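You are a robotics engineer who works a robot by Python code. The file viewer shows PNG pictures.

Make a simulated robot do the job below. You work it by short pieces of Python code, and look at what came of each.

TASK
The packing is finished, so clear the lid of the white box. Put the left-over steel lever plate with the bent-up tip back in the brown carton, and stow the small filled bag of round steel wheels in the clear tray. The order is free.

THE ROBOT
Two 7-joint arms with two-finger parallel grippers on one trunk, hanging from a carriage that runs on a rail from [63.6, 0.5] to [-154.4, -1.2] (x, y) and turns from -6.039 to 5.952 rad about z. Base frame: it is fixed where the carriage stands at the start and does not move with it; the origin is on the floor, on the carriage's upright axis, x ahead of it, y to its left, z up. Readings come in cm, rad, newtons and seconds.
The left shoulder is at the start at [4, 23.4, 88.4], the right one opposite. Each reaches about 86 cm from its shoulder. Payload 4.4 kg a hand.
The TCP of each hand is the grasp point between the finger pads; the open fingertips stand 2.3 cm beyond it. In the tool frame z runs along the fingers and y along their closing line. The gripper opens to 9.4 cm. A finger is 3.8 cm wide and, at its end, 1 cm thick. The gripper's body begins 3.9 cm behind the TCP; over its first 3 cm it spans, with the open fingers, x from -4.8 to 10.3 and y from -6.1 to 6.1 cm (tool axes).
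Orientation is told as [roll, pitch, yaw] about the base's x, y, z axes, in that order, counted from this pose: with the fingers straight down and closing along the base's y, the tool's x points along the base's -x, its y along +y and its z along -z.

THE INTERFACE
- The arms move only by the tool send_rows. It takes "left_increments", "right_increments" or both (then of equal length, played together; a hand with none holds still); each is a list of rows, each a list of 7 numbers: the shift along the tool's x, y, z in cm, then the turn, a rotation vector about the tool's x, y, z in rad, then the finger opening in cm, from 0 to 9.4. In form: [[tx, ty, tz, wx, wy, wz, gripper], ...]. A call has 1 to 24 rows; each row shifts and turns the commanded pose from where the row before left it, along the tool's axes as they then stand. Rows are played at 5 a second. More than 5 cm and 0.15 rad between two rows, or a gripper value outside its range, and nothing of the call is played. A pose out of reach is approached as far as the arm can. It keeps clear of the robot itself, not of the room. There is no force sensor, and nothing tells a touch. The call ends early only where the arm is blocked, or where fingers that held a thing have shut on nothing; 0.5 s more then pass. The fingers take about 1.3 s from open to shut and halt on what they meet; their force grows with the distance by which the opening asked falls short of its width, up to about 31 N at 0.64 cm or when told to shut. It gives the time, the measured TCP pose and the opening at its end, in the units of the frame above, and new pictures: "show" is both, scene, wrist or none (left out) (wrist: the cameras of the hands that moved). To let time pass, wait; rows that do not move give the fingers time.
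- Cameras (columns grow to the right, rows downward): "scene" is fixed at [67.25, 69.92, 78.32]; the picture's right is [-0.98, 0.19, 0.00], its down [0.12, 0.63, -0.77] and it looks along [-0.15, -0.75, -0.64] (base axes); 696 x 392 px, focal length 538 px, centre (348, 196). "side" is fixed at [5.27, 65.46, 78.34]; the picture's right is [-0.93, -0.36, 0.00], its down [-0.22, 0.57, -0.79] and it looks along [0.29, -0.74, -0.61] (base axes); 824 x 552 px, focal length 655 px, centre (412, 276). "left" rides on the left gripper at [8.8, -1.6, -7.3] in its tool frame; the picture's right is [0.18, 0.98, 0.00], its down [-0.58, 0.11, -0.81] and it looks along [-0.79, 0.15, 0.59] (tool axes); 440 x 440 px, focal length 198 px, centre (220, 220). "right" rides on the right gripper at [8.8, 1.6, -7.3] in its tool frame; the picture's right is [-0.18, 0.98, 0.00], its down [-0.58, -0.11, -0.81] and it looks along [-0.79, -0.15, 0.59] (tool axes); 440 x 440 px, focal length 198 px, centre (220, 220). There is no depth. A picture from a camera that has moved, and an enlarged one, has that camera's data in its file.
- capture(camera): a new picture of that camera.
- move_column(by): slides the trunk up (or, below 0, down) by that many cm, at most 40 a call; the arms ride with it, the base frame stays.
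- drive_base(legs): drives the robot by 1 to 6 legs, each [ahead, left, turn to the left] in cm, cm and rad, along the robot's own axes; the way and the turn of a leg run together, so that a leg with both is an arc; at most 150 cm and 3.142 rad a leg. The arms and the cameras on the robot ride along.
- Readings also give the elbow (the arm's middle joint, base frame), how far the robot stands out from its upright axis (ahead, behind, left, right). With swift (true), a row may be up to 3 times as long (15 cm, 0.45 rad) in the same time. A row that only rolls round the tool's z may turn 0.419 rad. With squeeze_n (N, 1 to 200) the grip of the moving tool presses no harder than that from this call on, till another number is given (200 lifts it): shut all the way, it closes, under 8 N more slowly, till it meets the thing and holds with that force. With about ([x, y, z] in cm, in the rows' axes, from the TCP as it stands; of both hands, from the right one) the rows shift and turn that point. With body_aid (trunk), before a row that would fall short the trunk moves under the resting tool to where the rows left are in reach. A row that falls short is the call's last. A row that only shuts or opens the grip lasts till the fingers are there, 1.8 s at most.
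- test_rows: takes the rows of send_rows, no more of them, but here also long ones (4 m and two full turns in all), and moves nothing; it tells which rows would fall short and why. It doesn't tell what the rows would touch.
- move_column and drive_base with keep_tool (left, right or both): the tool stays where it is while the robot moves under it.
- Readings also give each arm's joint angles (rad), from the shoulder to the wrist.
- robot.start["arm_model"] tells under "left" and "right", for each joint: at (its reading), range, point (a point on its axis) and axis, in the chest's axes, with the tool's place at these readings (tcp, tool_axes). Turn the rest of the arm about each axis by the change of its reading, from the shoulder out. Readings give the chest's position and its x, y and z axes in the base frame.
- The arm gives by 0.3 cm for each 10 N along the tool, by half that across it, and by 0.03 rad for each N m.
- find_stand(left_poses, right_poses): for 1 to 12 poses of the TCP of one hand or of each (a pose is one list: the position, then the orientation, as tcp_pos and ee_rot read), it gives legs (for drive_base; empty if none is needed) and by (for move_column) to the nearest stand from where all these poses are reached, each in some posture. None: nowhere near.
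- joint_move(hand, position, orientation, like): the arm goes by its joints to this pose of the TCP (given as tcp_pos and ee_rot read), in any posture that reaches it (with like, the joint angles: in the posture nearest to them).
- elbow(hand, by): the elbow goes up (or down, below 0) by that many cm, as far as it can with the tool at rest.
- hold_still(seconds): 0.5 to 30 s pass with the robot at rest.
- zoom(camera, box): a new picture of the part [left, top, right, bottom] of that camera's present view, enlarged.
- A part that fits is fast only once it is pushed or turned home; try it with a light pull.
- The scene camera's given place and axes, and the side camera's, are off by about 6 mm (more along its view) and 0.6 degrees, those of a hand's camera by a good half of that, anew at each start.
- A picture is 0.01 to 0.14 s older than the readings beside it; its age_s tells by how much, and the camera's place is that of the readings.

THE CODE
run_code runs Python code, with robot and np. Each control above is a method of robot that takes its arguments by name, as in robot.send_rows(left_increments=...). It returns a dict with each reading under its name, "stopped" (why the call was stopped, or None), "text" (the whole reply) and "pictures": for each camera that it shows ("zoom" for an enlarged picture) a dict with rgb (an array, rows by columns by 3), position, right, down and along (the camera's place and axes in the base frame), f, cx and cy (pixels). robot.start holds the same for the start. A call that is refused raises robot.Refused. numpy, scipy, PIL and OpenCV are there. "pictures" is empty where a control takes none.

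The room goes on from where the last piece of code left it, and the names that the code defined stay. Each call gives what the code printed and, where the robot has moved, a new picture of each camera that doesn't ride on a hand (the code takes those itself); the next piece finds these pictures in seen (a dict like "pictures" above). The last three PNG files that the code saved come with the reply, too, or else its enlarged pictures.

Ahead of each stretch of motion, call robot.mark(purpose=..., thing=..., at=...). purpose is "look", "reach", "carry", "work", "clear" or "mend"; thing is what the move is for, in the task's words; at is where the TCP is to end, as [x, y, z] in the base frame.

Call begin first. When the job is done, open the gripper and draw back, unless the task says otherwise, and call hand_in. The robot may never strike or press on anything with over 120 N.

Request:
begin()

```text
The code runs in /workdir/runs/start0.
t: 0.0
left_tcp_pos: [43.52, 10.7, 42.23]
left_ee_rot: [0.0, 0.001, 0.001]
left_width: 9.39
left_joint angles: [0.159, -0.065, -0.291, 1.693, -0.016, -1.864, 0.293]
left_elbow: [12.93, 20.09, 52.43]
right_tcp_pos: [43.28, -24.84, 37.49]
right_ee_rot: [0.0, 0.0, 0.0]
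right_width: 9.38
right_joint angles: [0.162, 0.372, -0.389, 1.641, 0.405, -1.648, 0.387]
right_elbow: [12.65, -36.14, 53.88]
trunk travel left (down, up): [-2.1, 74.9]
robot x, y, heading: [-0.18, -0.0, 0.001]
stands out: [48.4, 9.4, 29.5, 43.6]
chest position: [-0.01, -0.05, 88.45]
chest axes: [[1.0, 0.0, 0.0], [0.0, 1.0, 0.0], [0.0, 0.0, 1.0]]
at 0 s; pictures: scene, side
```

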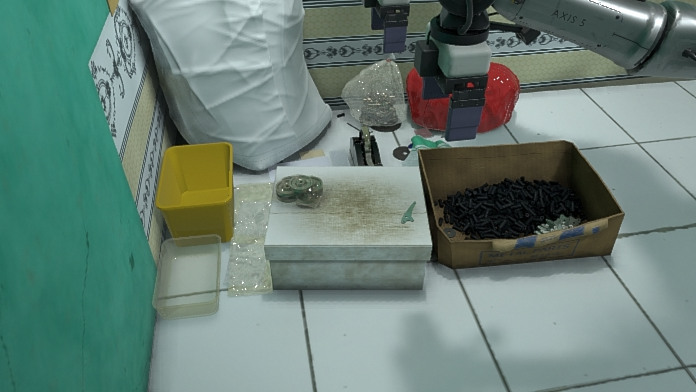

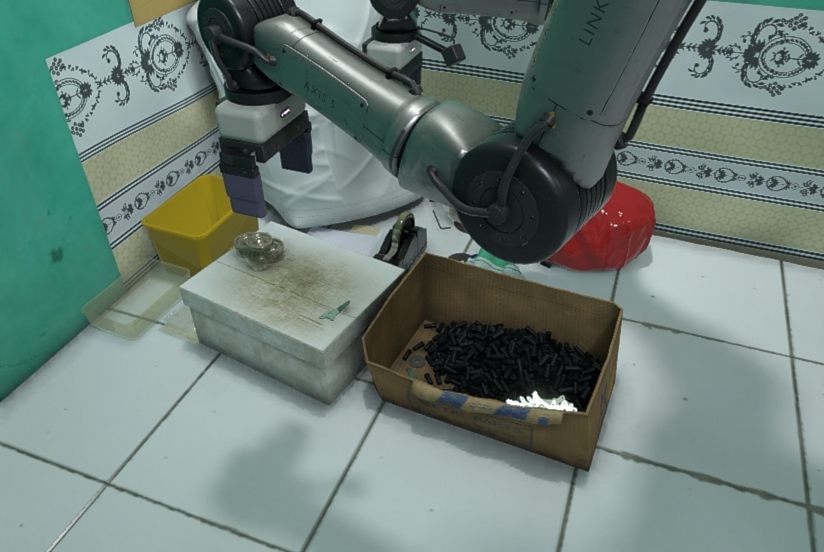

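```python
from PIL import Image
import cv2
print(robot.start.keys())
print(robot.start['arm_model'])
for k,v in robot.start['pictures'].items():
    print(k,{a:b for a,b in v.items() if a!='rgb'})
z1=robot.zoom(camera='scene',box=[380,185,440,235])['pictures']['zoom']
z2=robot.zoom(camera='side',box=[300,285,370,335])['pictures']['zoom']
z3=robot.zoom(camera='scene',box=[140,130,440,330])['pictures']['zoom']
for i,z in enumerate([z1,z2,z3]):
    print({a:b for a,b in z.items() if a!='rgb'}, z['rgb'].shape)
    Image.fromarray(z['rgb']).save(f'z{i}.png')
```

```text
dict_keys(['stopped', 'text', 't', 'left_tcp_pos', 'left_ee_rot', 'left_width', 'left_joint angles', 'left_elbow', 'right_tcp_pos', 'right_ee_rot', 'right_width', 'right_joint angles', 'right_elbow', 'trunk travel left (down, up)', 'robot x, y, heading', 'stands out', 'chest position', 'chest axes', 'pictures', 'arm_model'])
{'left': {'at': [0.15935, -0.06458, -0.29199, 1.6921, -0.01588, -1.86331, 0.29391], 'range': [[-1.15192, 2.96706], [-0.40143, 2.56563], [-2.56563, 2.56563], [0.03491, 2.51327], [-2.86234, 2.86234], [-2.00713, 2.00713], [-3.00197, 3.00197]], 'point': [[4.0, 16.14, 0.0], [4.0, 23.43, 0.0], [5.78, 22.71, -11.07], [12.88, 20.12, -36.36], [23.27, 16.92, -36.35], [43.56, 10.79, -29.97], [43.56, 10.79, -35.47]], 'axis': [[0.0, -1.0, 0.0], [0.9873, 0.0, 0.1587], [-0.1584, 0.0645, 0.9853], [-0.294, -0.9557, 0.0153], [-0.9165, 0.2773, -0.2884], [-0.2896, -0.9571, 0.0], [0.0, 0.0001, 1.0]], 'slides': [False, False, False, False, False, False, False], 'tcp': [43.56, 10.79, -46.17], 'tool_axes': [[-1.0, 0.0, 0.0], [0.0, 1.0, -0.0001], [0.0, -0.0001, -1.0]]}, 'right': {'at': [0.16179, 0.37193, -0.38834, 1.64026, 0.40457, -1.64777, 0.38799], 'range': [[-1.15192, 2.96706], [-0.40143, 2.56563], [-2.56563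, 2.56563], [0.03491, 2.51327], [-2.86234, 2.86234], [-2.00713, 2.00713], [-3.00197, 3.00197]], 'point': [[4.0, -16.14, 0.0], [4.0, -23.44, 0.0], [5.69, -27.52, -10.33], [12.54, -35.94, -34.39], [22.83, -33.07, -36.45], [43.26, -24.73, -34.75], [43.26, -24.73, -40.25]], 'axis': [[0.0, -1.0, 0.0], [-0.987, 0.0, -0.161], [0.15, -0.3635, -0.9194], [0.3196, -0.8622, 0.393], [0.9229, 0.3771, 0.077], [0.3782, -0.9257, 0.0007], [0.0003, -0.0006, -1.0]], 'slides': [False, False, False, False, False, False, False], 'tcp': [43.26, -24.74, -50.95], 'tool_axes': [[-1.0, 0.0, -0.0003], [0.0, 1.0, -0.0006], [0.0003, -0.0006, -1.0]]}}
scene {'position': array([67.25, 69.92, 78.32]), 'right': array([-0.9819,  0.1893,  0.    ]), 'down': array([ 0.1212,  0.6288, -0.768 ]), 'along': array([-0.1454, -0.7541, -0.6404]), 'f': 538.5, 'cx': 348.0, 'cy': 196.0, 'age_s': 0.074}
right {'position': array([ 34.54, -23.12,  44.89]), 'right': array([1.844e-01, 9.829e-01, 1.000e-04]), 'down': array([ 0.5822, -0.1092,  0.8057]), 'along': array([ 0.7919, -0.1485, -0.5923]), 'f': 197.6, 'cx': 220.0, 'cy': 220.0, 'age_s': 0.021}
left {'position': array([34.71,  9.07, 49.51]), 'right': array([-1.841e-01,  9.829e-01, -5.000e-04]), 'down': array([0.5825, 0.1095, 0.8054]), 'along': array([ 0.7917,  0.148 , -0.5927]), 'f': 197.6, 'cx': 220.0, 'cy': 220.0, 'age_s': 0.034}
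side {'position': array([ 5.27, 65.46, 78.34]), 'right': array([-0.9313, -0.3642,  0.    ]), 'down': array([-0.2217,  0.5668, -0.7935]), 'along': array([ 0.289 , -0.739 , -0.6086]), 'f': 655.2, 'cx': 412.0, 'cy': 276.0, 'age_s': 0.049}
{'position': array([67.25, 69.92, 78.32]), 'right': array([-0.9819,  0.1893,  0.    ]), 'down': array([ 0.1212,  0.6288, -0.768 ]), 'along': array([-0.1454, -0.7541, -0.6404]), 'f': 4221.9, 'cx': -138.1, 'cy': 86.2, 'age_s': 0.074} (392, 696, 3)
{'position': array([ 5.27, 65.46, 78.34]), 'right': array([-0.9313, -0.3642,  0.    ]), 'down': array([-0.2217,  0.5668, -0.7935]), 'along': array([ 0.289 , -0.739 , -0.6086]), 'f': 7233.9, 'cx': 1262.1, 'cy': -99.4, 'age_s': 0.049} (552, 824, 3)
{'position': array([67.25, 69.92, 78.32]), 'right': array([-0.9819,  0.1893,  0.    ]), 'down': array([ 0.1212,  0.6288, -0.768 ]), 'along': array([-0.1454, -0.7541, -0.6404]), 'f': 1055.5, 'cx': 461.7, 'cy': 129.4, 'age_s': 0.074} (392, 696, 3)
at 0 s; pictures: z0.png, z1.png, z2.png
```

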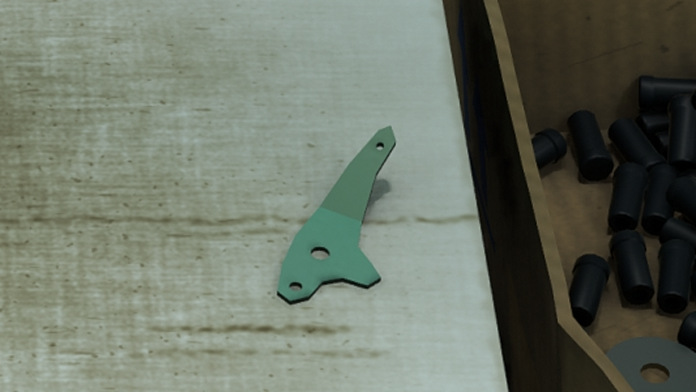

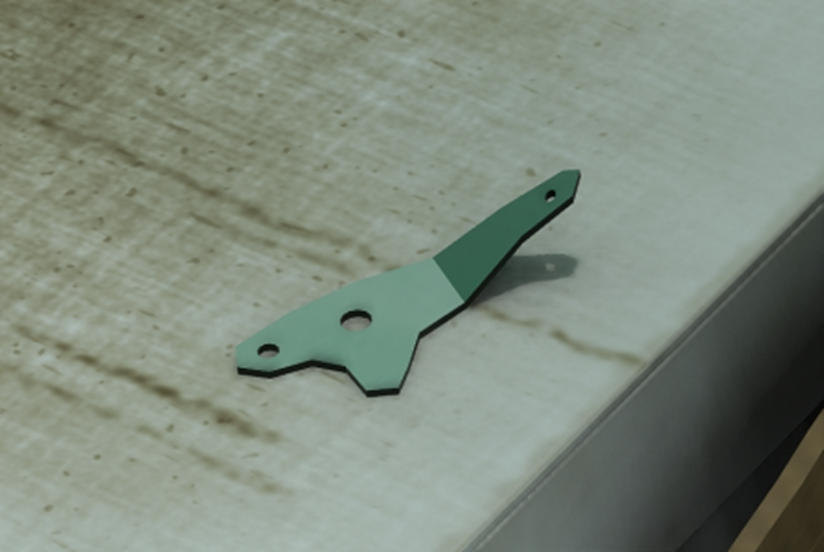

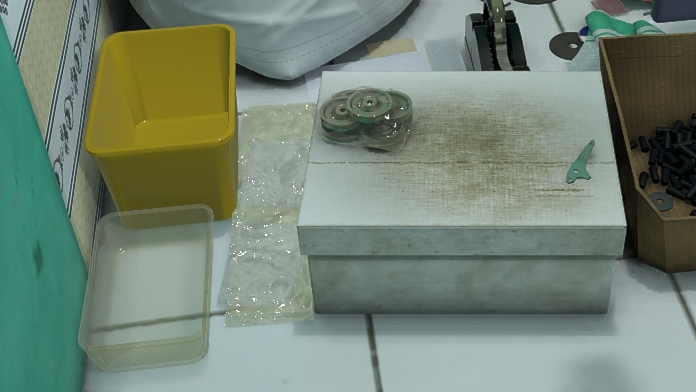

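```python
z4=robot.zoom(camera='scene',box=[265,165,335,215])['pictures']['zoom']
z5=robot.zoom(camera='side',box=[220,220,300,280])['pictures']['zoom']
Image.fromarray(z4['rgb']).save('z0.png');Image.fromarray(z5['rgb']).save('z1.png')
P=robot.start['pictures']
Image.fromarray(np.hstack([P['left']['rgb'],P['right']['rgb']])).resize((1760,880),Image.LANCZOS).save('z2.png')
```

```text
at 0 s; pictures: z0.png, z1.png, z2.png
```

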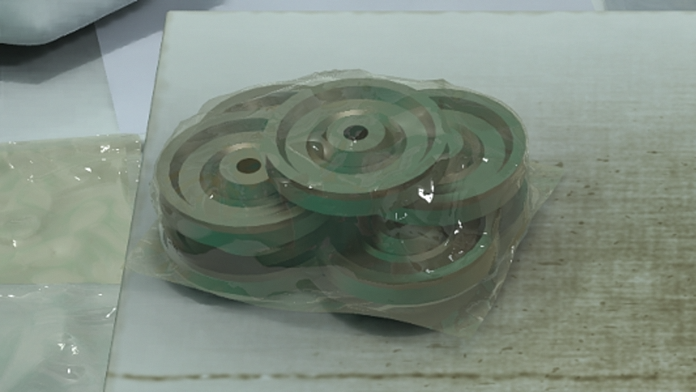

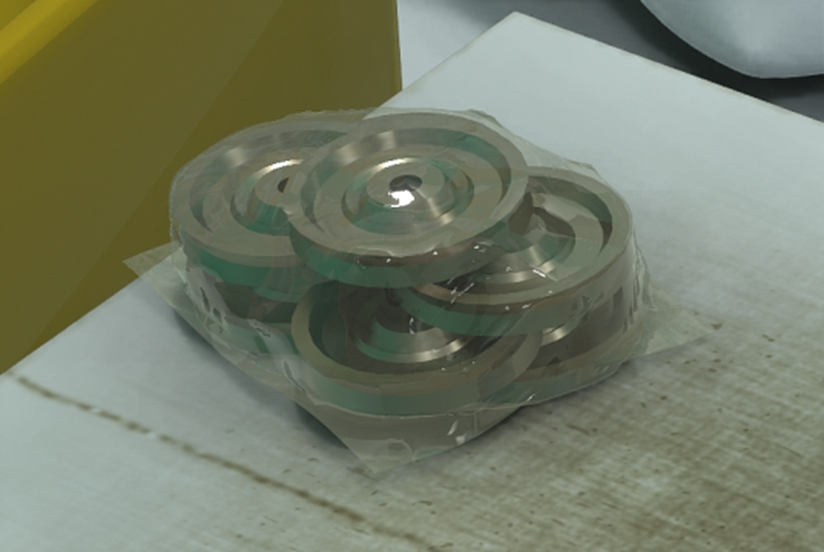

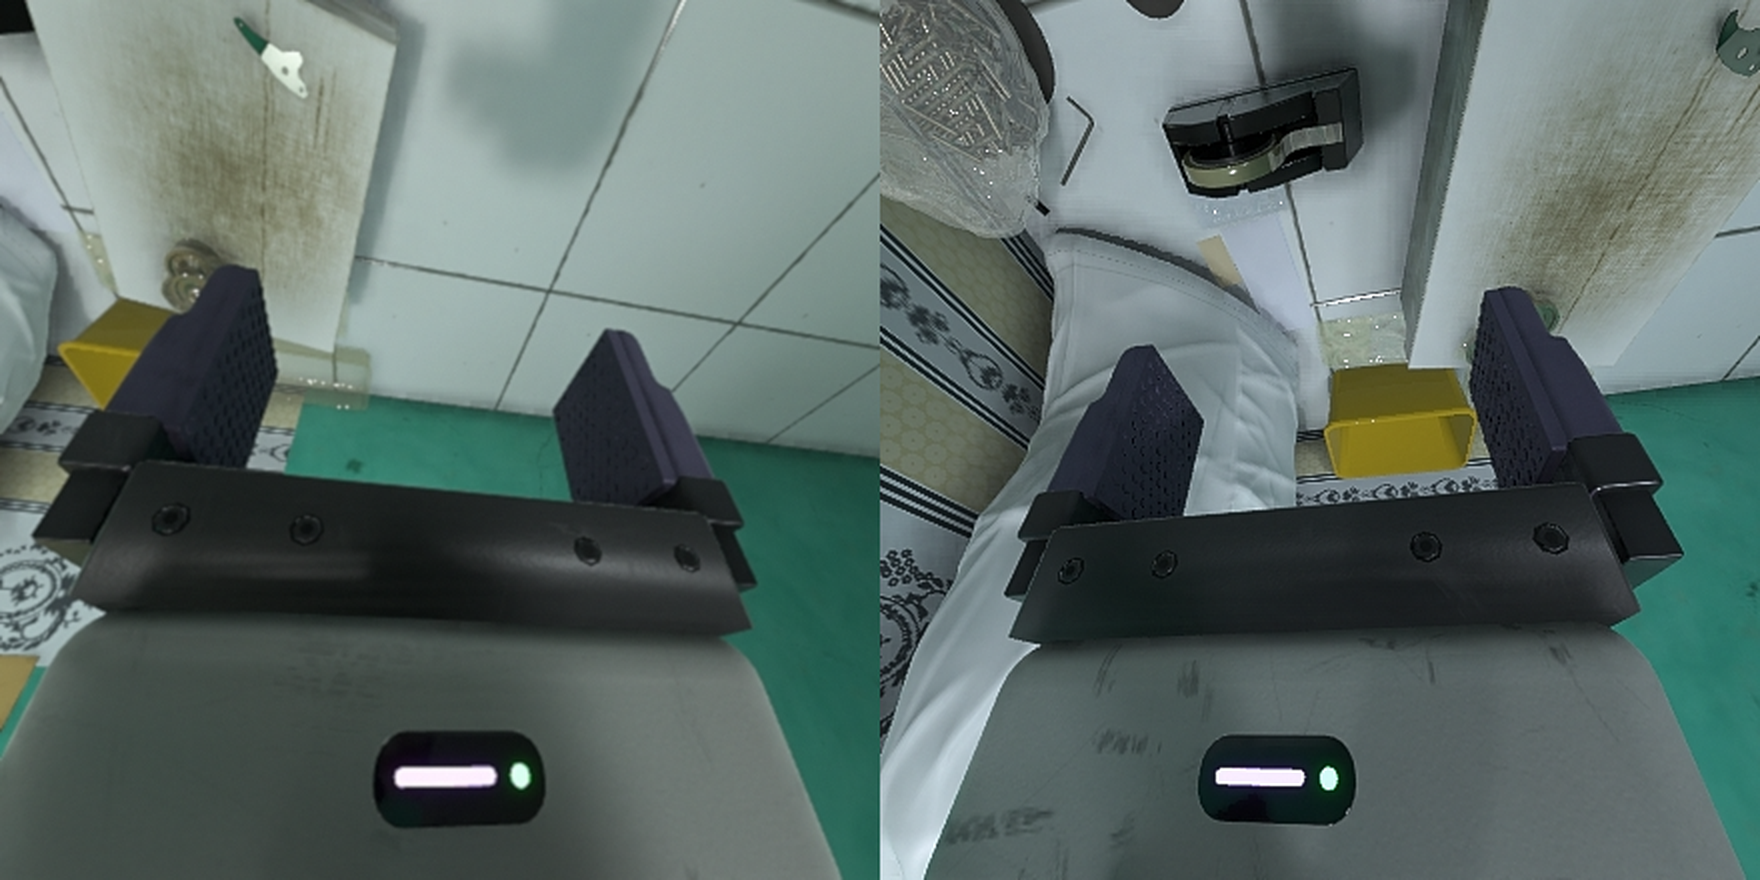

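```python
def ray(c,u,v):
    d=np.array(c['along'])+np.array(c['right'])*(u-c['cx'])/c['f']+np.array(c['down'])*(v-c['cy'])/c['f']
    return np.array(c['position'],float),d/np.linalg.norm(d)
def tri(*obs):
    A=np.zeros((3,3));b=np.zeros(3);rs=[]
    for c,u,v in obs:
        o,d=ray(c,u,v);M=np.eye(3)-np.outer(d,d);A+=M;b+=M@o;rs.append((o,M))
    p=np.linalg.solve(A,b)
    return p.round(2),[round(float(np.linalg.norm(M@(p-o))),2) for o,M in rs]
def onz(c,u,v,z):
    o,d=ray(c,u,v);return (o+d*(z-o[2])/d[2]).round(2)
def proj(c,p):
    d=np.array(p)-c['position'];w=d@c['along'];return np.array([c['cx']+c['f']*(d@c['right'])/w,c['cy']+c['f']*(d@c['down'])/w])
print('big hole',tri((z1,320,253),(z2,356,320)))
print('end hole',tri((z1,296,286),(z2,268,350)))
print('tip hole',tri((z1,380,146),(z2,550,195)))
print('tip',tri((z1,390,126),(z2,579,170)))
print('bend a',tri((z1,320,208),(z2,433,258)))
print('bend b',tri((z1,361,220),(z2,465,302)))
print('bag top',tri((z4,355,133),(z5,404,183)))
print('lid corner',tri((z4,168,11),(z5,516,12)))
S=P['scene'];D=P['side']
zl=robot.zoom(camera='left',box=[100,0,170,70])['pictures']['zoom']
zr=robot.zoom(camera='right',box=[370,0,440,70])['pictures']['zoom']
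z6=robot.zoom(camera='side',box=[70,170,430,410])['pictures']['zoom']
Image.fromarray(np.hstack([zl['rgb'],zr['rgb']])).resize((1760,880),Image.LANCZOS).save('z0.png')
Image.fromarray(z6['rgb']).save('z1.png')
zl2=robot.zoom(camera='left',box=[0,0,220,220])['pictures']['zoom']
Image.fromarray(zl2['rgb']).resize((880,880),Image.LANCZOS).save('z2.png')
```

```text
big hole (array([43.51,  1.47, 14.22]), [0.5, 0.5])
end hole (array([44.34,  2.42, 14.2 ]), [0.49, 0.49])
tip hole (array([41.57, -0.65, 15.34]), [0.51, 0.51])
tip (array([41.26, -0.96, 15.64]), [0.51, 0.51])
bend a (array([ 4.310e+01, -2.000e-02,  1.425e+01]), [0.51, 0.51])
bend b (array([42.3 ,  0.61, 14.25]), [0.48, 0.48])
bag top (array([61.07, -8.09, 17.27]), [0.34, 0.34])
lid corner (array([ 64.83, -17.48,  14.43]), [0.3, 0.3])
at 0 s; pictures: z0.png, z1.png, z2.png
```

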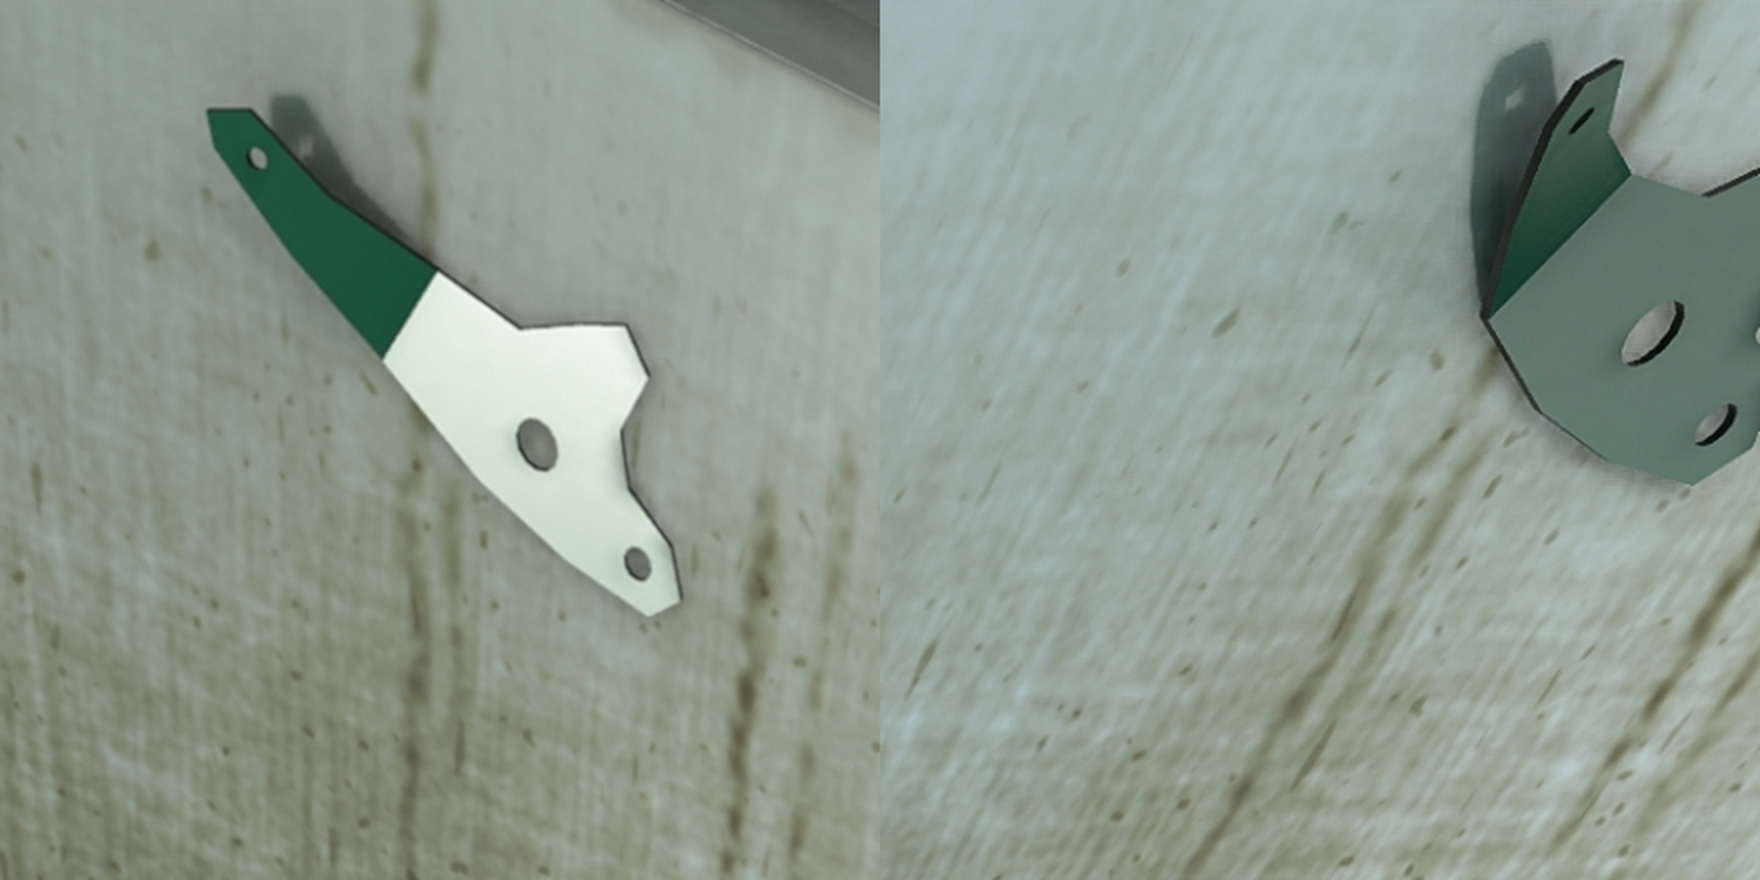

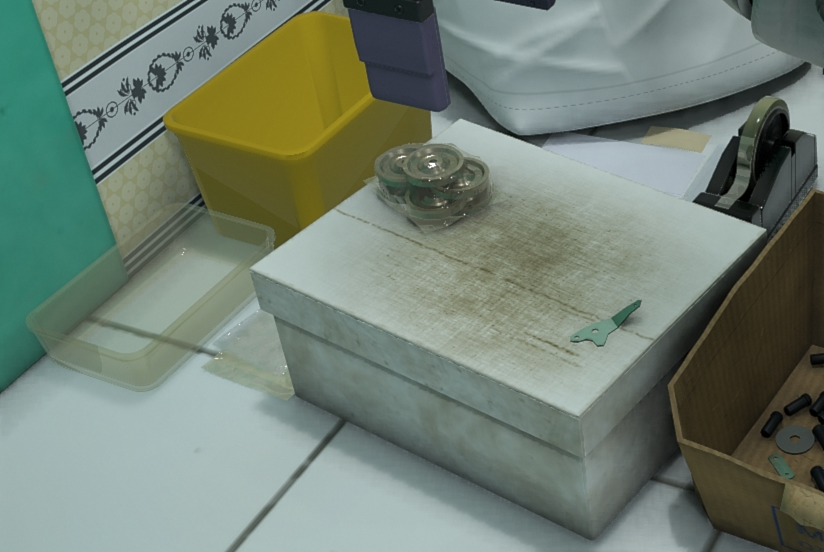

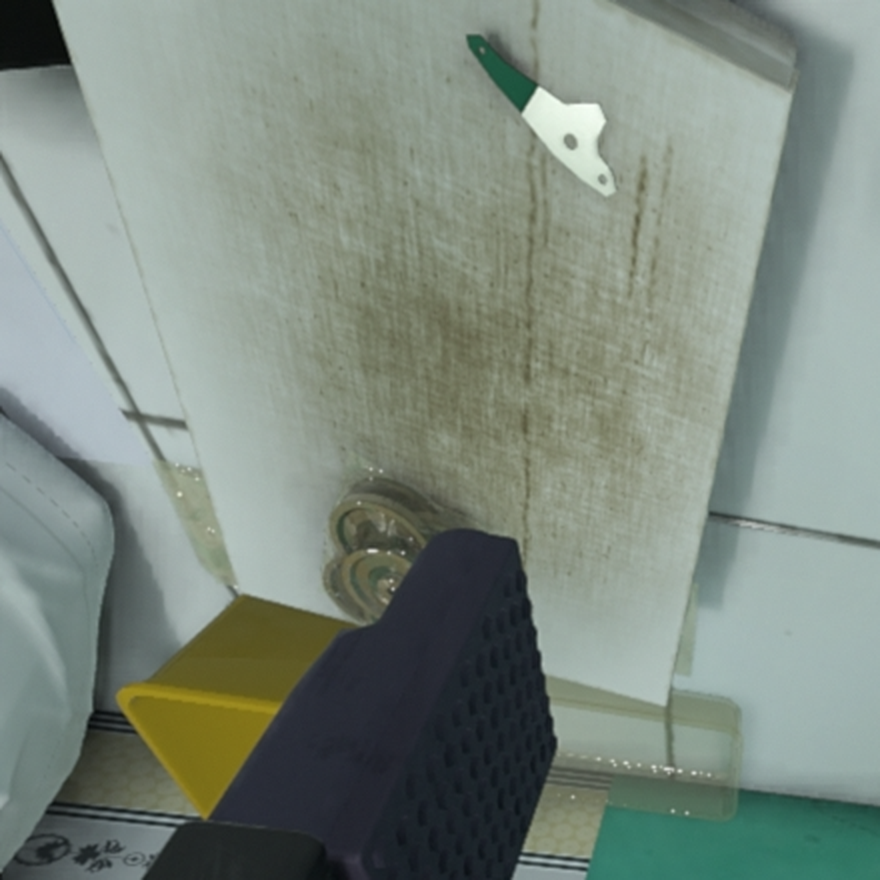

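```python
from scipy.optimize import least_squares
from scipy.spatial.transform import Rotation as Rot
L0=P['left'];R0=P['right']
obs={
'big':[('scene',z1,320,253),('side',z2,356,320),('left',zl,537/2,444/2),('right',zr,(1653-880)/2,333/2)],
'end':[('scene',z1,296,286),('side',z2,268,350),('left',zl,637/2,563/2),('right',zr,(1715-880)/2,424/2)],
'tiph':[('scene',z1,380,146),('side',z2,550,195),('left',zl,257/2,157/2),('right',zr,(1582-880)/2,120/2)],
'tip':[('scene',z1,390,126),('side',z2,579,170),('left',zl,207/2,109/2),('right',zr,(1623-880)/2,61/2)],
'ba':[('scene',z1,320,208),('side',z2,433,258),('left',zl,384/2,359/2),('right',zr,(1490-880)/2,319/2)],
'bb':[('scene',z1,361,220),('side',z2,465,302),('left',zl,438/2,271/2),('right',zr,(1630-880)/2,175/2)],
'c1':[('scene',z4,168,11),('side',z5,516,12),('right',R0,(1411-880)/2,367/2)],
'c2':[('scene',z3,298,226),('side',z6,251,269),('left',zl2,665/2,706/2),('right',R0,(1617-880)/2,365/2)],
'c3':[('scene',z3,626,226),('side',z6,580,416),('left',zl2,793/2,90/2)],
'c4':[('scene',z3,601,71),('side',z6,766,230)],
'bagtop':[('scene',z4,355,133),('side',z5,404,183)],
}
cams=['scene','side','left','right']
def corr(c,e):
    M=np.array([c['right'],c['down'],c['along']]).T
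    M2=M@Rot.from_rotvec(e[3:]).as_matrix()
    d=dict(c);d['position']=np.array(c['position'])+M@e[:3];d['right'],d['down'],d['along']=M2.T
    return d
def BA(obs,zfix={},verbose=True,level=['c1','c2','c3','c4']):
    names=list(obs)
    x0=np.r_[np.zeros(24),np.concatenate([tri(*[o[1:] for o in obs[n]])[0] for n in names])]
    def res(x):
        E=dict(zip(cams,x[:24].reshape(4,6)));X=dict(zip(names,x[24:].reshape(-1,3)));r=[]
        for n in names:
            for cn,c,u,v in obs[n]:
                s=np.hypot(1.0,c['f']*0.0003)
                r+=list((proj(corr(c,E[cn]),X[n])-[u,v])/s)
            if n in zfix:r.append((X[n][2]-zfix[n])/0.05)
        for n in level[1:]: r.append((X[n][2]-X[level[0]][2])/0.08)
        for cn in cams:
            k=1 if cn in('scene','side') else .55
            r+=list(E[cn]/(k*np.array([.35,.35,.6,.006,.006,.006])))
        return np.array(r)
    s=least_squares(res,x0)
    E=dict(zip(cams,s.x[:24].reshape(4,6)));X=dict(zip(names,s.x[24:].reshape(-1,3)))
    C=np.linalg.inv(s.jac.T@s.jac);sd=np.sqrt(np.diag(C))[24:].reshape(-1,3)
    if verbose:
        print('cost',2*s.cost,len(s.fun)-len(x0))
        for cn in cams:print(cn,E[cn].round(4))
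        for i,n in enumerate(names):print(n,X[n].round(2),sd[i].round(2),[tuple((proj(corr(c,E[cn]),X[n])-[u,v]).round(1).tolist()) for cn,c,u,v in obs[n]])
    return E,X
E,X=BA(obs)
z7=robot.zoom(camera='scene',box=[130,220,290,330])['pictures']['zoom']
z8=robot.zoom(camera='side',box=[70,250,220,350])['pictures']['zoom']
z9=robot.zoom(camera='side',box=[340,240,640,480])['pictures']['zoom']
for i,z in enumerate([z7,z8,z9]):Image.fromarray(z['rgb']).save(f'z{i}.png')
```

```text
cost 60.42654220247776 46
scene [-0.1527 -0.2859  0.8424 -0.0013 -0.0067 -0.0107]
side [-0.0046  0.2123 -0.159  -0.0047  0.0034  0.0045]
left [ 1.735e-01  1.943e-01  2.470e-01 -4.100e-03  1.600e-03 -1.000e-04]
right [-0.1507 -0.1367 -0.167   0.0042 -0.0012 -0.0014]
big [43.86  0.12 12.83] [0.2  0.16 0.26] [(-0.8, -0.0), (0.3, 0.0), (-0.1, 0.2), (0.0, -0.3)]
end [44.69  1.12 12.84] [0.2  0.16 0.26] [(-0.7, -0.1), (1.2, 0.1), (0.2, 0.0), (0.1, 0.1)]
tiph [41.92 -2.11 13.88] [0.2  0.16 0.25] [(-1.6, 0.4), (-0.3, 1.3), (-1.0, 0.9), (0.2, -0.9)]
tip [41.52 -2.3  14.35] [0.2  0.16 0.25] [(4.5, -2.0), (0.7, -1.4), (2.2, -2.1), (-0.5, 2.3)]
ba [43.47 -1.42 12.82] [0.2  0.16 0.26] [(-1.7, -0.6), (-1.0, 0.9), (-0.5, 0.6), (0.1, -1.0)]
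bb [42.65 -0.75 12.83] [0.2  0.16 0.26] [(-0.9, 1.9), (-1.0, -0.4), (-1.1, 0.4), (0.3, -0.5)]
c1 [ 65.6  -19.3   12.74] [0.28 0.23 0.27] [(0.1, 1.0), (0.2, -0.2), (-1.2, 0.4)]
c2 [69.39  2.67 12.72] [0.28 0.18 0.27] [(0.7, -0.3), (-0.0, -0.3), (1.3, 0.4), (-1.5, 0.3)]
c3 [41.22  7.52 12.67] [0.2  0.17 0.27] [(1.3, -0.9), (-0.4, -0.0), (-0.1, 0.4)]
c4 [ 37.36 -14.34  12.76] [0.22 0.24 0.28] [(-0.3, 0.6), (0.3, -0.1)]
bagtop [61.7  -9.56 15.84] [0.25 0.2  0.26] [(-0.0, -0.2), (-0.0, 0.2)]
at 0 s; pictures: z0.png, z1.png, z2.png
```

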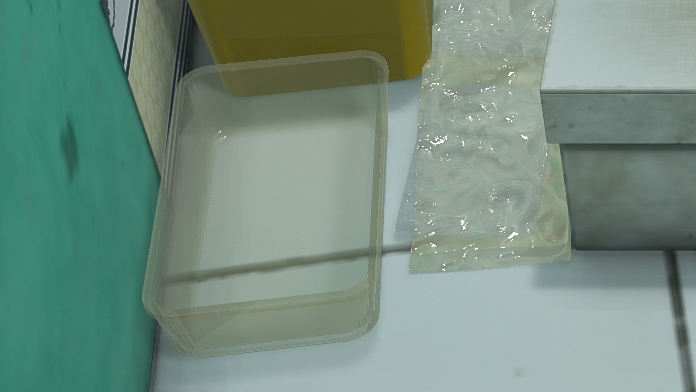

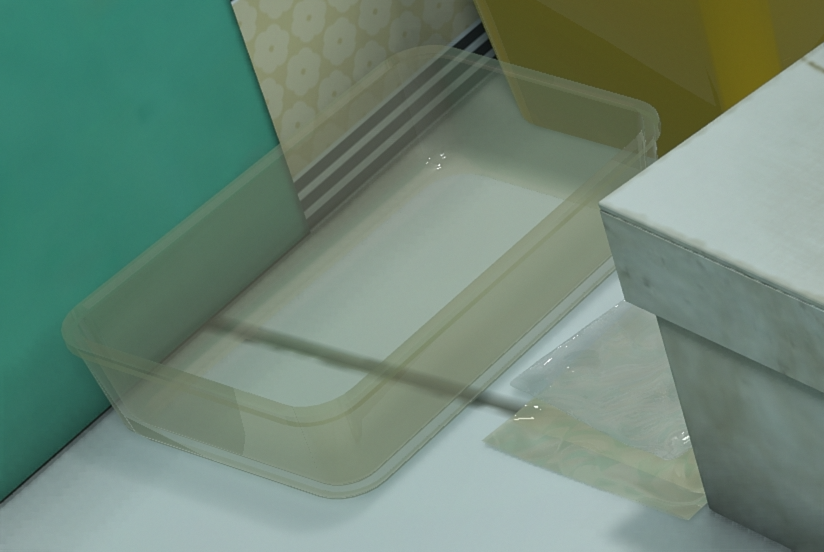

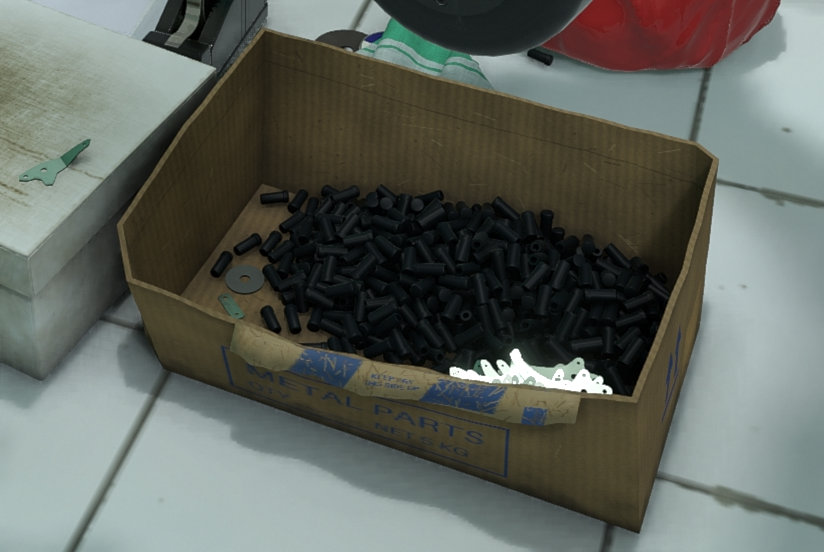

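```python
obs.pop('tip')
obs['f1']=[('scene',z7,409,273),('side',z8,484,440)]
obs['f2']=[('side',D,108,483),('left',L0,549/2,291/2)]
E,X=BA(obs)
za=robot.zoom(camera='scene',box=[400,125,640,280])['pictures']['zoom']
zb=robot.zoom(camera='side',box=[70,455,150,515])['pictures']['zoom']
zc=robot.zoom(camera='left',box=[240,110,310,180])['pictures']['zoom']
for i,z in enumerate([za,zb,zc]):Image.fromarray(z['rgb']).save(f'z{i}.png')
```

```text
cost 29.05579425463319 43
scene [-0.1024 -0.2348  0.8941 -0.002  -0.0079 -0.0111]
side [-0.0179  0.2477 -0.1246 -0.0052  0.0028  0.004 ]
left [ 0.1666  0.2305  0.3314 -0.0029  0.0035 -0.0005]
right [-0.1716 -0.1436 -0.2629  0.0026 -0.0034 -0.0006]
big [43.92  0.17 12.74] [0.2  0.16 0.26] [(0.0, -0.3), (0.3, -0.3), (0.3, -0.1), (-0.1, 0.0)]
end [44.75  1.16 12.75] [0.2  0.16 0.26] [(-0.0, -0.4), (1.0, -0.2), (0.5, -0.1), (-0.1, 0.2)]
tiph [41.97 -2.07 13.8 ] [0.2  0.16 0.26] [(-0.3, -0.1), (0.1, 1.0), (-0.2, -0.0), (0.1, 0.1)]
ba [43.53 -1.38 12.73] [0.2  0.16 0.26] [(-0.8, -0.9), (-0.8, 0.6), (0.0, 0.1), (-0.1, -0.4)]
bb [42.7  -0.71 12.74] [0.2  0.16 0.26] [(0.1, 1.5), (-0.8, -0.7), (-0.5, -0.1), (0.2, 0.1)]
c1 [ 65.7  -19.27  12.61] [0.28 0.23 0.28] [(-0.1, 0.8), (0.3, -0.3), (-0.7, 0.0)]
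c2 [69.48  2.72 12.6 ] [0.28 0.18 0.27] [(0.4, -0.2), (-0.1, -0.3), (1.0, 0.3), (-1.2, -0.2)]
c3 [41.28  7.55 12.56] [0.2  0.17 0.27] [(1.4, -0.8), (-0.4, 0.1), (-0.2, 0.5)]
c4 [ 37.44 -14.33  12.63] [0.22 0.24 0.28] [(-0.3, 0.5), (0.3, -0.1)]
bagtop [61.78 -9.52 15.72] [0.25 0.2  0.26] [(-0.0, -0.2), (-0.0, 0.2)]
f1 [77.48  2.4   0.37] [0.32 0.24 0.35] [(-0.0, -0.1), (-0.0, 0.1)]
f2 [64.   30.4   0.09] [0.39 0.28 0.49] [(0.1, 0.1), (0.0, 0.2)]
at 0 s; pictures: z0.png, z1.png, z2.png
```

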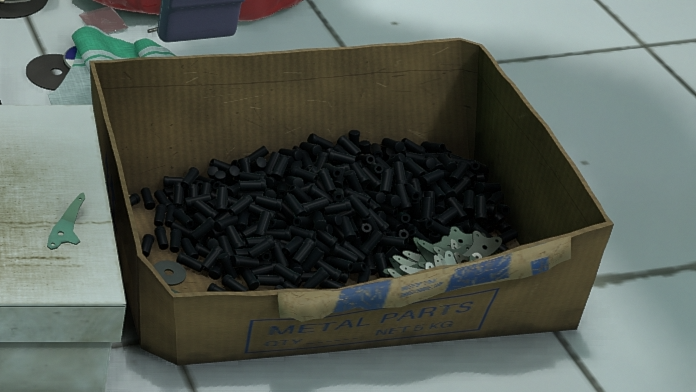

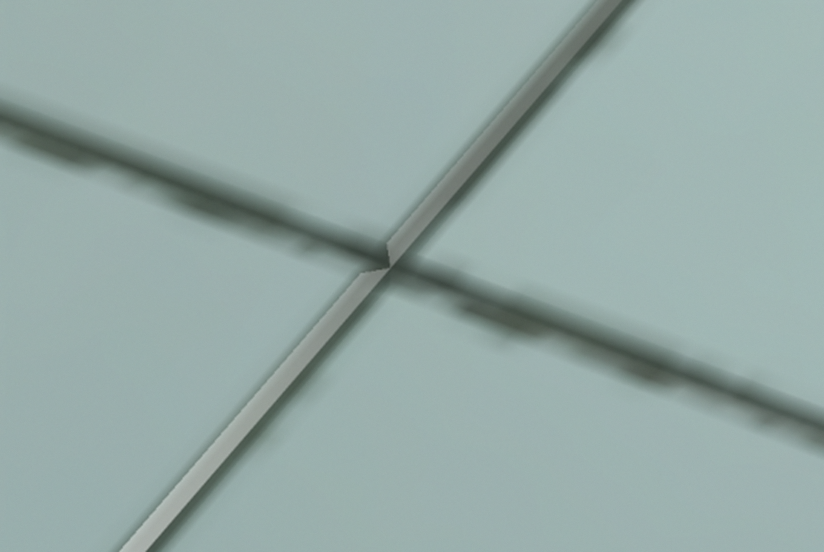

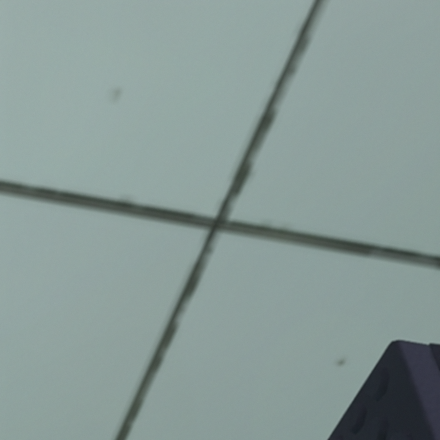

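```python
obs['f2']=[('side',zb,390,263),('left',zc,218,223)]
obs['k1']=[('scene',za,577,329),('side',z9,641,532)]
obs['k2']=[('scene',za,613,224),('side',z9,638,402)]
obs['k3']=[('scene',za,90,61),('side',z9,264,29)]
obs['k4']=[('scene',za,175,297),('side',z9,128,281)]
obs['wash']=[('scene',za,169,272),('side',z9,245,278)]
E,X=BA(obs,zfix={'f2':-0.05,'k1':0.0})
cs=lambda c:corr(c,E['scene']);cd=lambda c:corr(c,E['side']);cl=lambda c:corr(c,E['left']);cr=lambda c:corr(c,E['right'])
print('carton far right',tri((cs(za),481,45),(cd(z9),718,160)))
print('plate heap',tri((cs(za),455,229),(cd(z9),516,351)))
print('tray rim corners',tri((cs(z7),384,56),(cd(z8),657,110)),tri((cs(z7),147,313),(cd(z8),64,335)),tri((cs(z7),186,71),(cd(z8),420,45)),tri((cs(z7),374,292),(cd(z8),315,424)))
print('wall foot',onz(cs(z7),150,390,0),onz(cd(z8),2,500,0),onz(cd(z8),308,234,0),onz(cd(z8),495,55,0))
print('tub rim',tri((cs(z3),86,150),(cd(z6),165,120)),tri((cs(z3),235,140),(cd(z6),293,158)),tri((cs(z3),106,36),(cd(z6),312,13)))
def plan(c,z,x0,x1,y0,y1,s):
    xs=np.arange(x0,x1,1/s);ys=np.arange(y1,y0,-1/s);gx,gy=np.meshgrid(xs,ys)
    d=np.stack([gx,gy,np.full_like(gx,z)],-1)-c['position'];w=d@c['along']
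    u=c['cx']+c['f']*(d@c['right'])/w;v=c['cy']+c['f']*(d@c['down'])/w
    im=cv2.remap(np.ascontiguousarray(c['rgb']),(u-.5).astype('f4'),(v-.5).astype('f4'),cv2.INTER_LINEAR)
    st=1 if x1-x0<=16 else 5
    for x in range(int(np.ceil(x0/st))*st,int(x1)+1,st):
        p=int((x-x0)*s);cv2.line(im,(p,0),(p,12),(255,0,0),1);cv2.putText(im,str(x),(p+2,22),0,.4,(255,0,0),1)
        for y in range(int(np.ceil(y0/st))*st,int(y1)+1,st):
            cv2.circle(im,(p,int((y1-y)*s)),1,(255,0,0),-1)
    for y in range(int(np.ceil(y0/st))*st,int(y1)+1,st):
        cv2.putText(im,str(y),(2,int((y1-y)*s)+4),0,.4,(255,0,0),1)
    return im
Image.fromarray(np.hstack([plan(cs(z7),5,70,100,-20,15,20),plan(cd(z8),5,70,100,-20,15,20)])).save('z0.png')
Image.fromarray(np.vstack([np.hstack([plan(cs(z4),h,55,69,-16,-3,40),plan(cd(z5),h,55,69,-16,-3,40),plan(cl(zl2),h,55,69,-16,-3,40)]) for h in (13.5,14.6)])).save('z1.png')
```

```text
cost 31.151481502889126 50
scene [-0.0502 -0.1546  0.9242 -0.0016 -0.0087 -0.0122]
side [-0.0719  0.2733 -0.2235 -0.005   0.0033  0.0033]
left [ 1.524e-01  2.343e-01  3.207e-01 -3.500e-03  3.300e-03  2.000e-04]
right [-0.1908 -0.1505 -0.2328  0.0025 -0.0035 -0.0007]
big [43.95  0.15 12.69] [0.18 0.16 0.13] [(0.0, -0.1), (0.3, -0.6), (0.3, -0.1), (-0.1, 0.1)]
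end [44.78  1.15 12.7 ] [0.18 0.16 0.13] [(-0.1, -0.1), (1.0, -0.5), (0.5, -0.2), (-0.1, 0.2)]
tiph [41.99 -2.08 13.75] [0.18 0.16 0.13] [(-0.1, 0.0), (0.2, 0.8), (-0.2, 0.1), (0.1, 0.0)]
ba [43.55 -1.4  12.68] [0.18 0.16 0.14] [(-0.7, -0.7), (-0.8, 0.4), (0.0, 0.1), (-0.1, -0.4)]
bb [42.73 -0.73 12.7 ] [0.18 0.16 0.14] [(0.2, 1.7), (-0.8, -0.9), (-0.6, -0.1), (0.2, 0.0)]
c1 [ 65.75 -19.29  12.55] [0.22 0.21 0.15] [(-0.1, 0.4), (0.1, 0.1), (-0.7, 0.0)]
c2 [69.52  2.72 12.55] [0.22 0.18 0.15] [(0.2, -0.3), (0.0, -0.4), (1.2, 0.0), (-1.1, -0.2)]
c3 [41.3   7.55 12.51] [0.18 0.17 0.15] [(1.3, -0.6), (-0.4, 0.0), (-0.3, 0.4)]
c4 [ 37.47 -14.39  12.57] [0.21 0.23 0.16] [(-0.2, 0.5), (0.3, -0.2)]
bagtop [61.81 -9.52 15.68] [0.21 0.2  0.16] [(-0.1, -0.5), (-0.1, 0.6)]
f1 [77.49  2.43  0.33] [0.25 0.24 0.21] [(-0.0, -0.1), (-0.0, 0.1)]
f2 [ 6.407e+01  3.050e+01 -5.000e-02] [0.21 0.21 0.05] [(0.3, 0.2), (-0.0, 0.3)]
k1 [2.11 4.54 0.  ] [0.25 0.26 0.05] [(-0.1, -0.5), (-0.1, 0.4)]
k2 [ 4.13  5.58 12.33] [0.23 0.25 0.17] [(-0.1, -0.5), (-0.1, 0.4)]
k3 [ 35.97 -20.37  12.49] [0.22 0.27 0.2 ] [(0.1, 0.5), (0.1, -0.5)]
k4 [36.26  4.1   8.87] [0.19 0.2  0.18] [(0.0, 0.1), (0.0, -0.1)]
wash [32.17 -6.44  0.73] [0.21 0.25 0.2 ] [(0.0, 0.0), (0.0, -0.0)]
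carton far right (array([  2.5 , -17.11,  12.49]), [0.02, 0.02])
plate heap (array([11.84, -0.6 ,  7.32]), [0.14, 0.14])
tray rim corners (array([78.12, -9.09,  5.09]), [0.13, 0.13]) (array([89.25,  6.34,  4.38]), [0.08, 0.08]) (array([ 88.7 , -10.02,   4.59]), [0.05, 0.05]) (array([78.53,  7.32,  4.89]), [0.05, 0.05])
wall foot [89.98  7.35  0.  ] [90.17  9.9   0.  ] [90.21 -4.28  0.  ] [ 90.88 -15.15   0.  ]
tub rim (array([ 88.83, -11.64,  11.75]), [0.05, 0.05]) (array([74.75, -9.56, 12.77]), [0.0, 0.0]) (array([ 88.57, -31.31,  11.4 ]), [0.03, 0.03])
at 0 s; pictures: z0.png, z1.png
```

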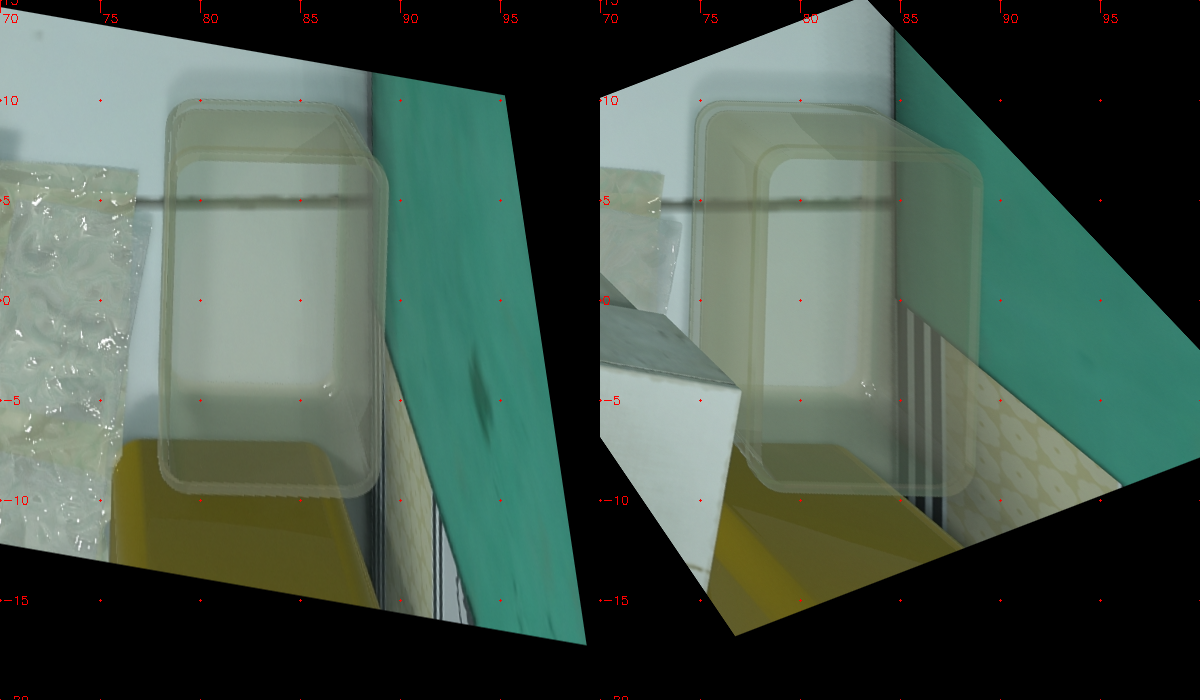

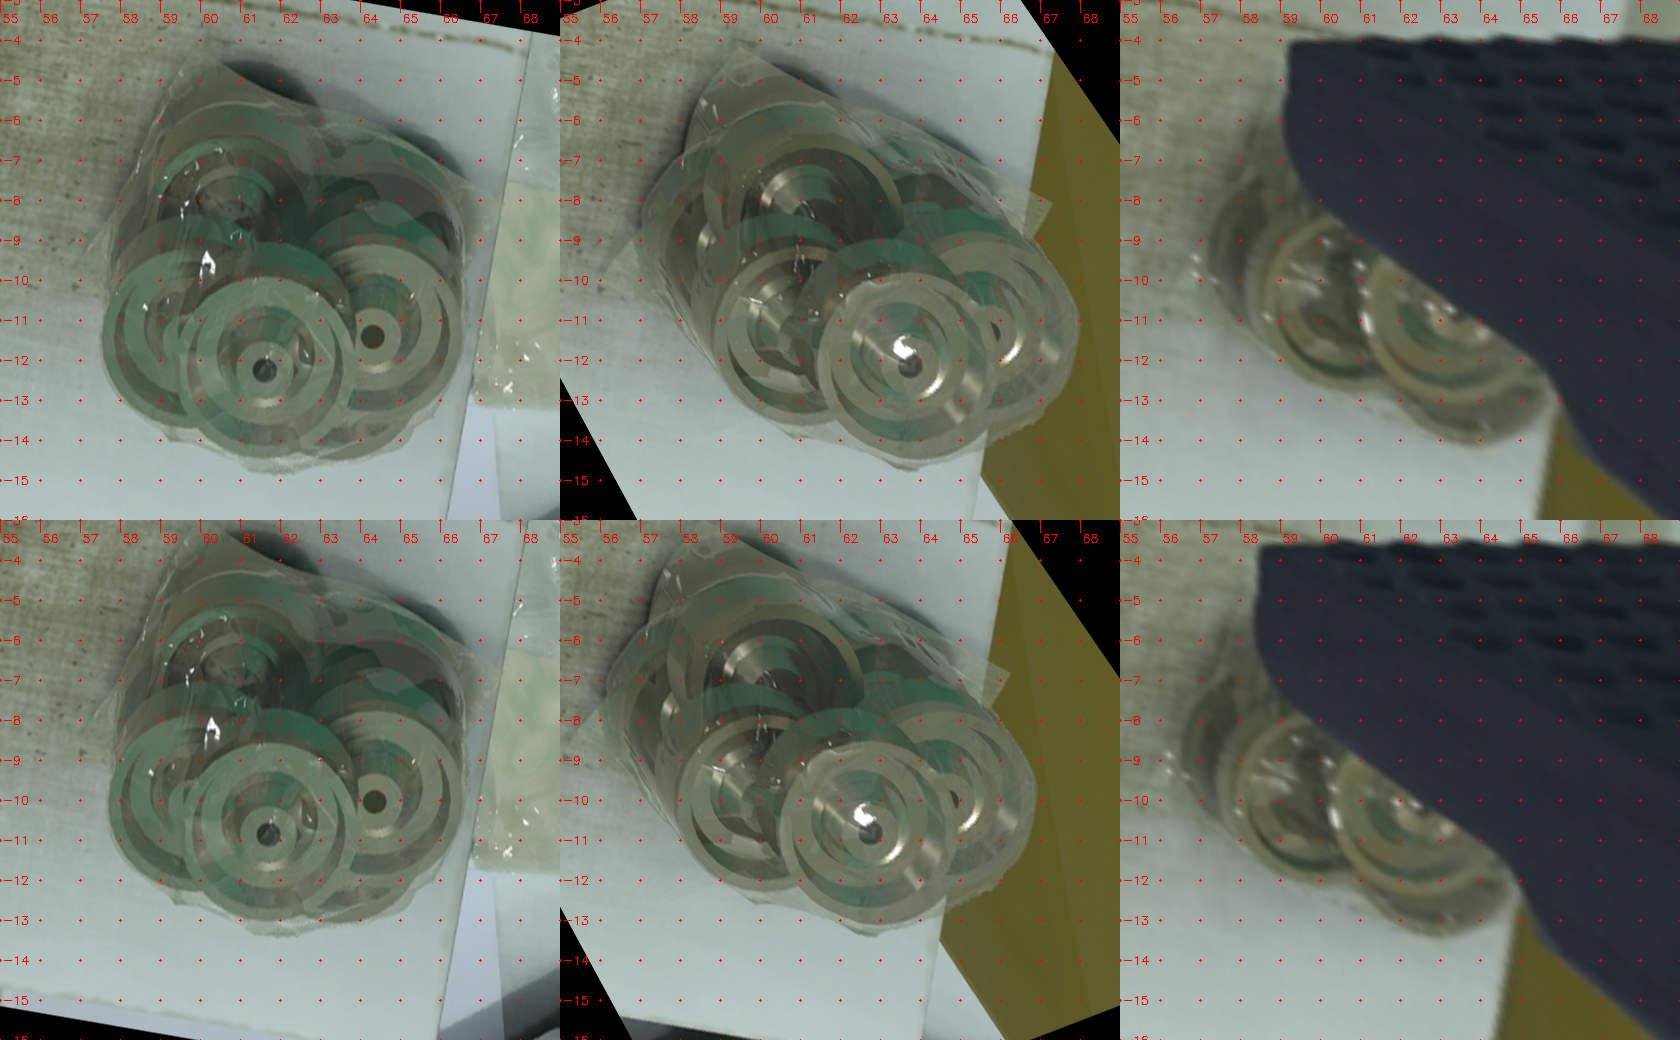

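```python
r=robot.find_stand(right_poses=[[42.4,-1.6,15,0,0,.86],[15,-4,9,0,0,.86]]);print(r['text'])
r=robot.find_stand(right_poses=[[62,-9.6,15.2,0,0,1.1],[83.7,-1,3,0,0,0]]);print(r['text'])
r=robot.find_stand(right_poses=[[62,-9.6,15.2,0,-.2,1.1],[83.7,-1,3.2,0,-.2,0]]);print(r['text'])
g1=robot.zoom(camera='scene',box=[350,0,570,150])['pictures']['zoom']
g2=robot.zoom(camera='side',box=[150,0,490,230])['pictures']['zoom']
Image.fromarray(g1['rgb']).resize((1392,784),Image.LANCZOS).save('z0.png');Image.fromarray(g2['rgb']).resize((1648,1104),Image.LANCZOS).save('z1.png')
Image.fromarray(np.hstack([plan(cl(zl),12.69,39,47,-5,3,70),plan(cs(z1),12.69,39,47,-5,3,70),plan(cd(z2),12.69,39,47,-5,3,70)])).save('z2.png')
```

```text
legs: [[0.0, 0.0, 1.047]]
by: 0.0
legs: None
by: None
legs: None
by: None
at 0 s; pictures: scene, side, z0.png, z1.png, z2.png
```

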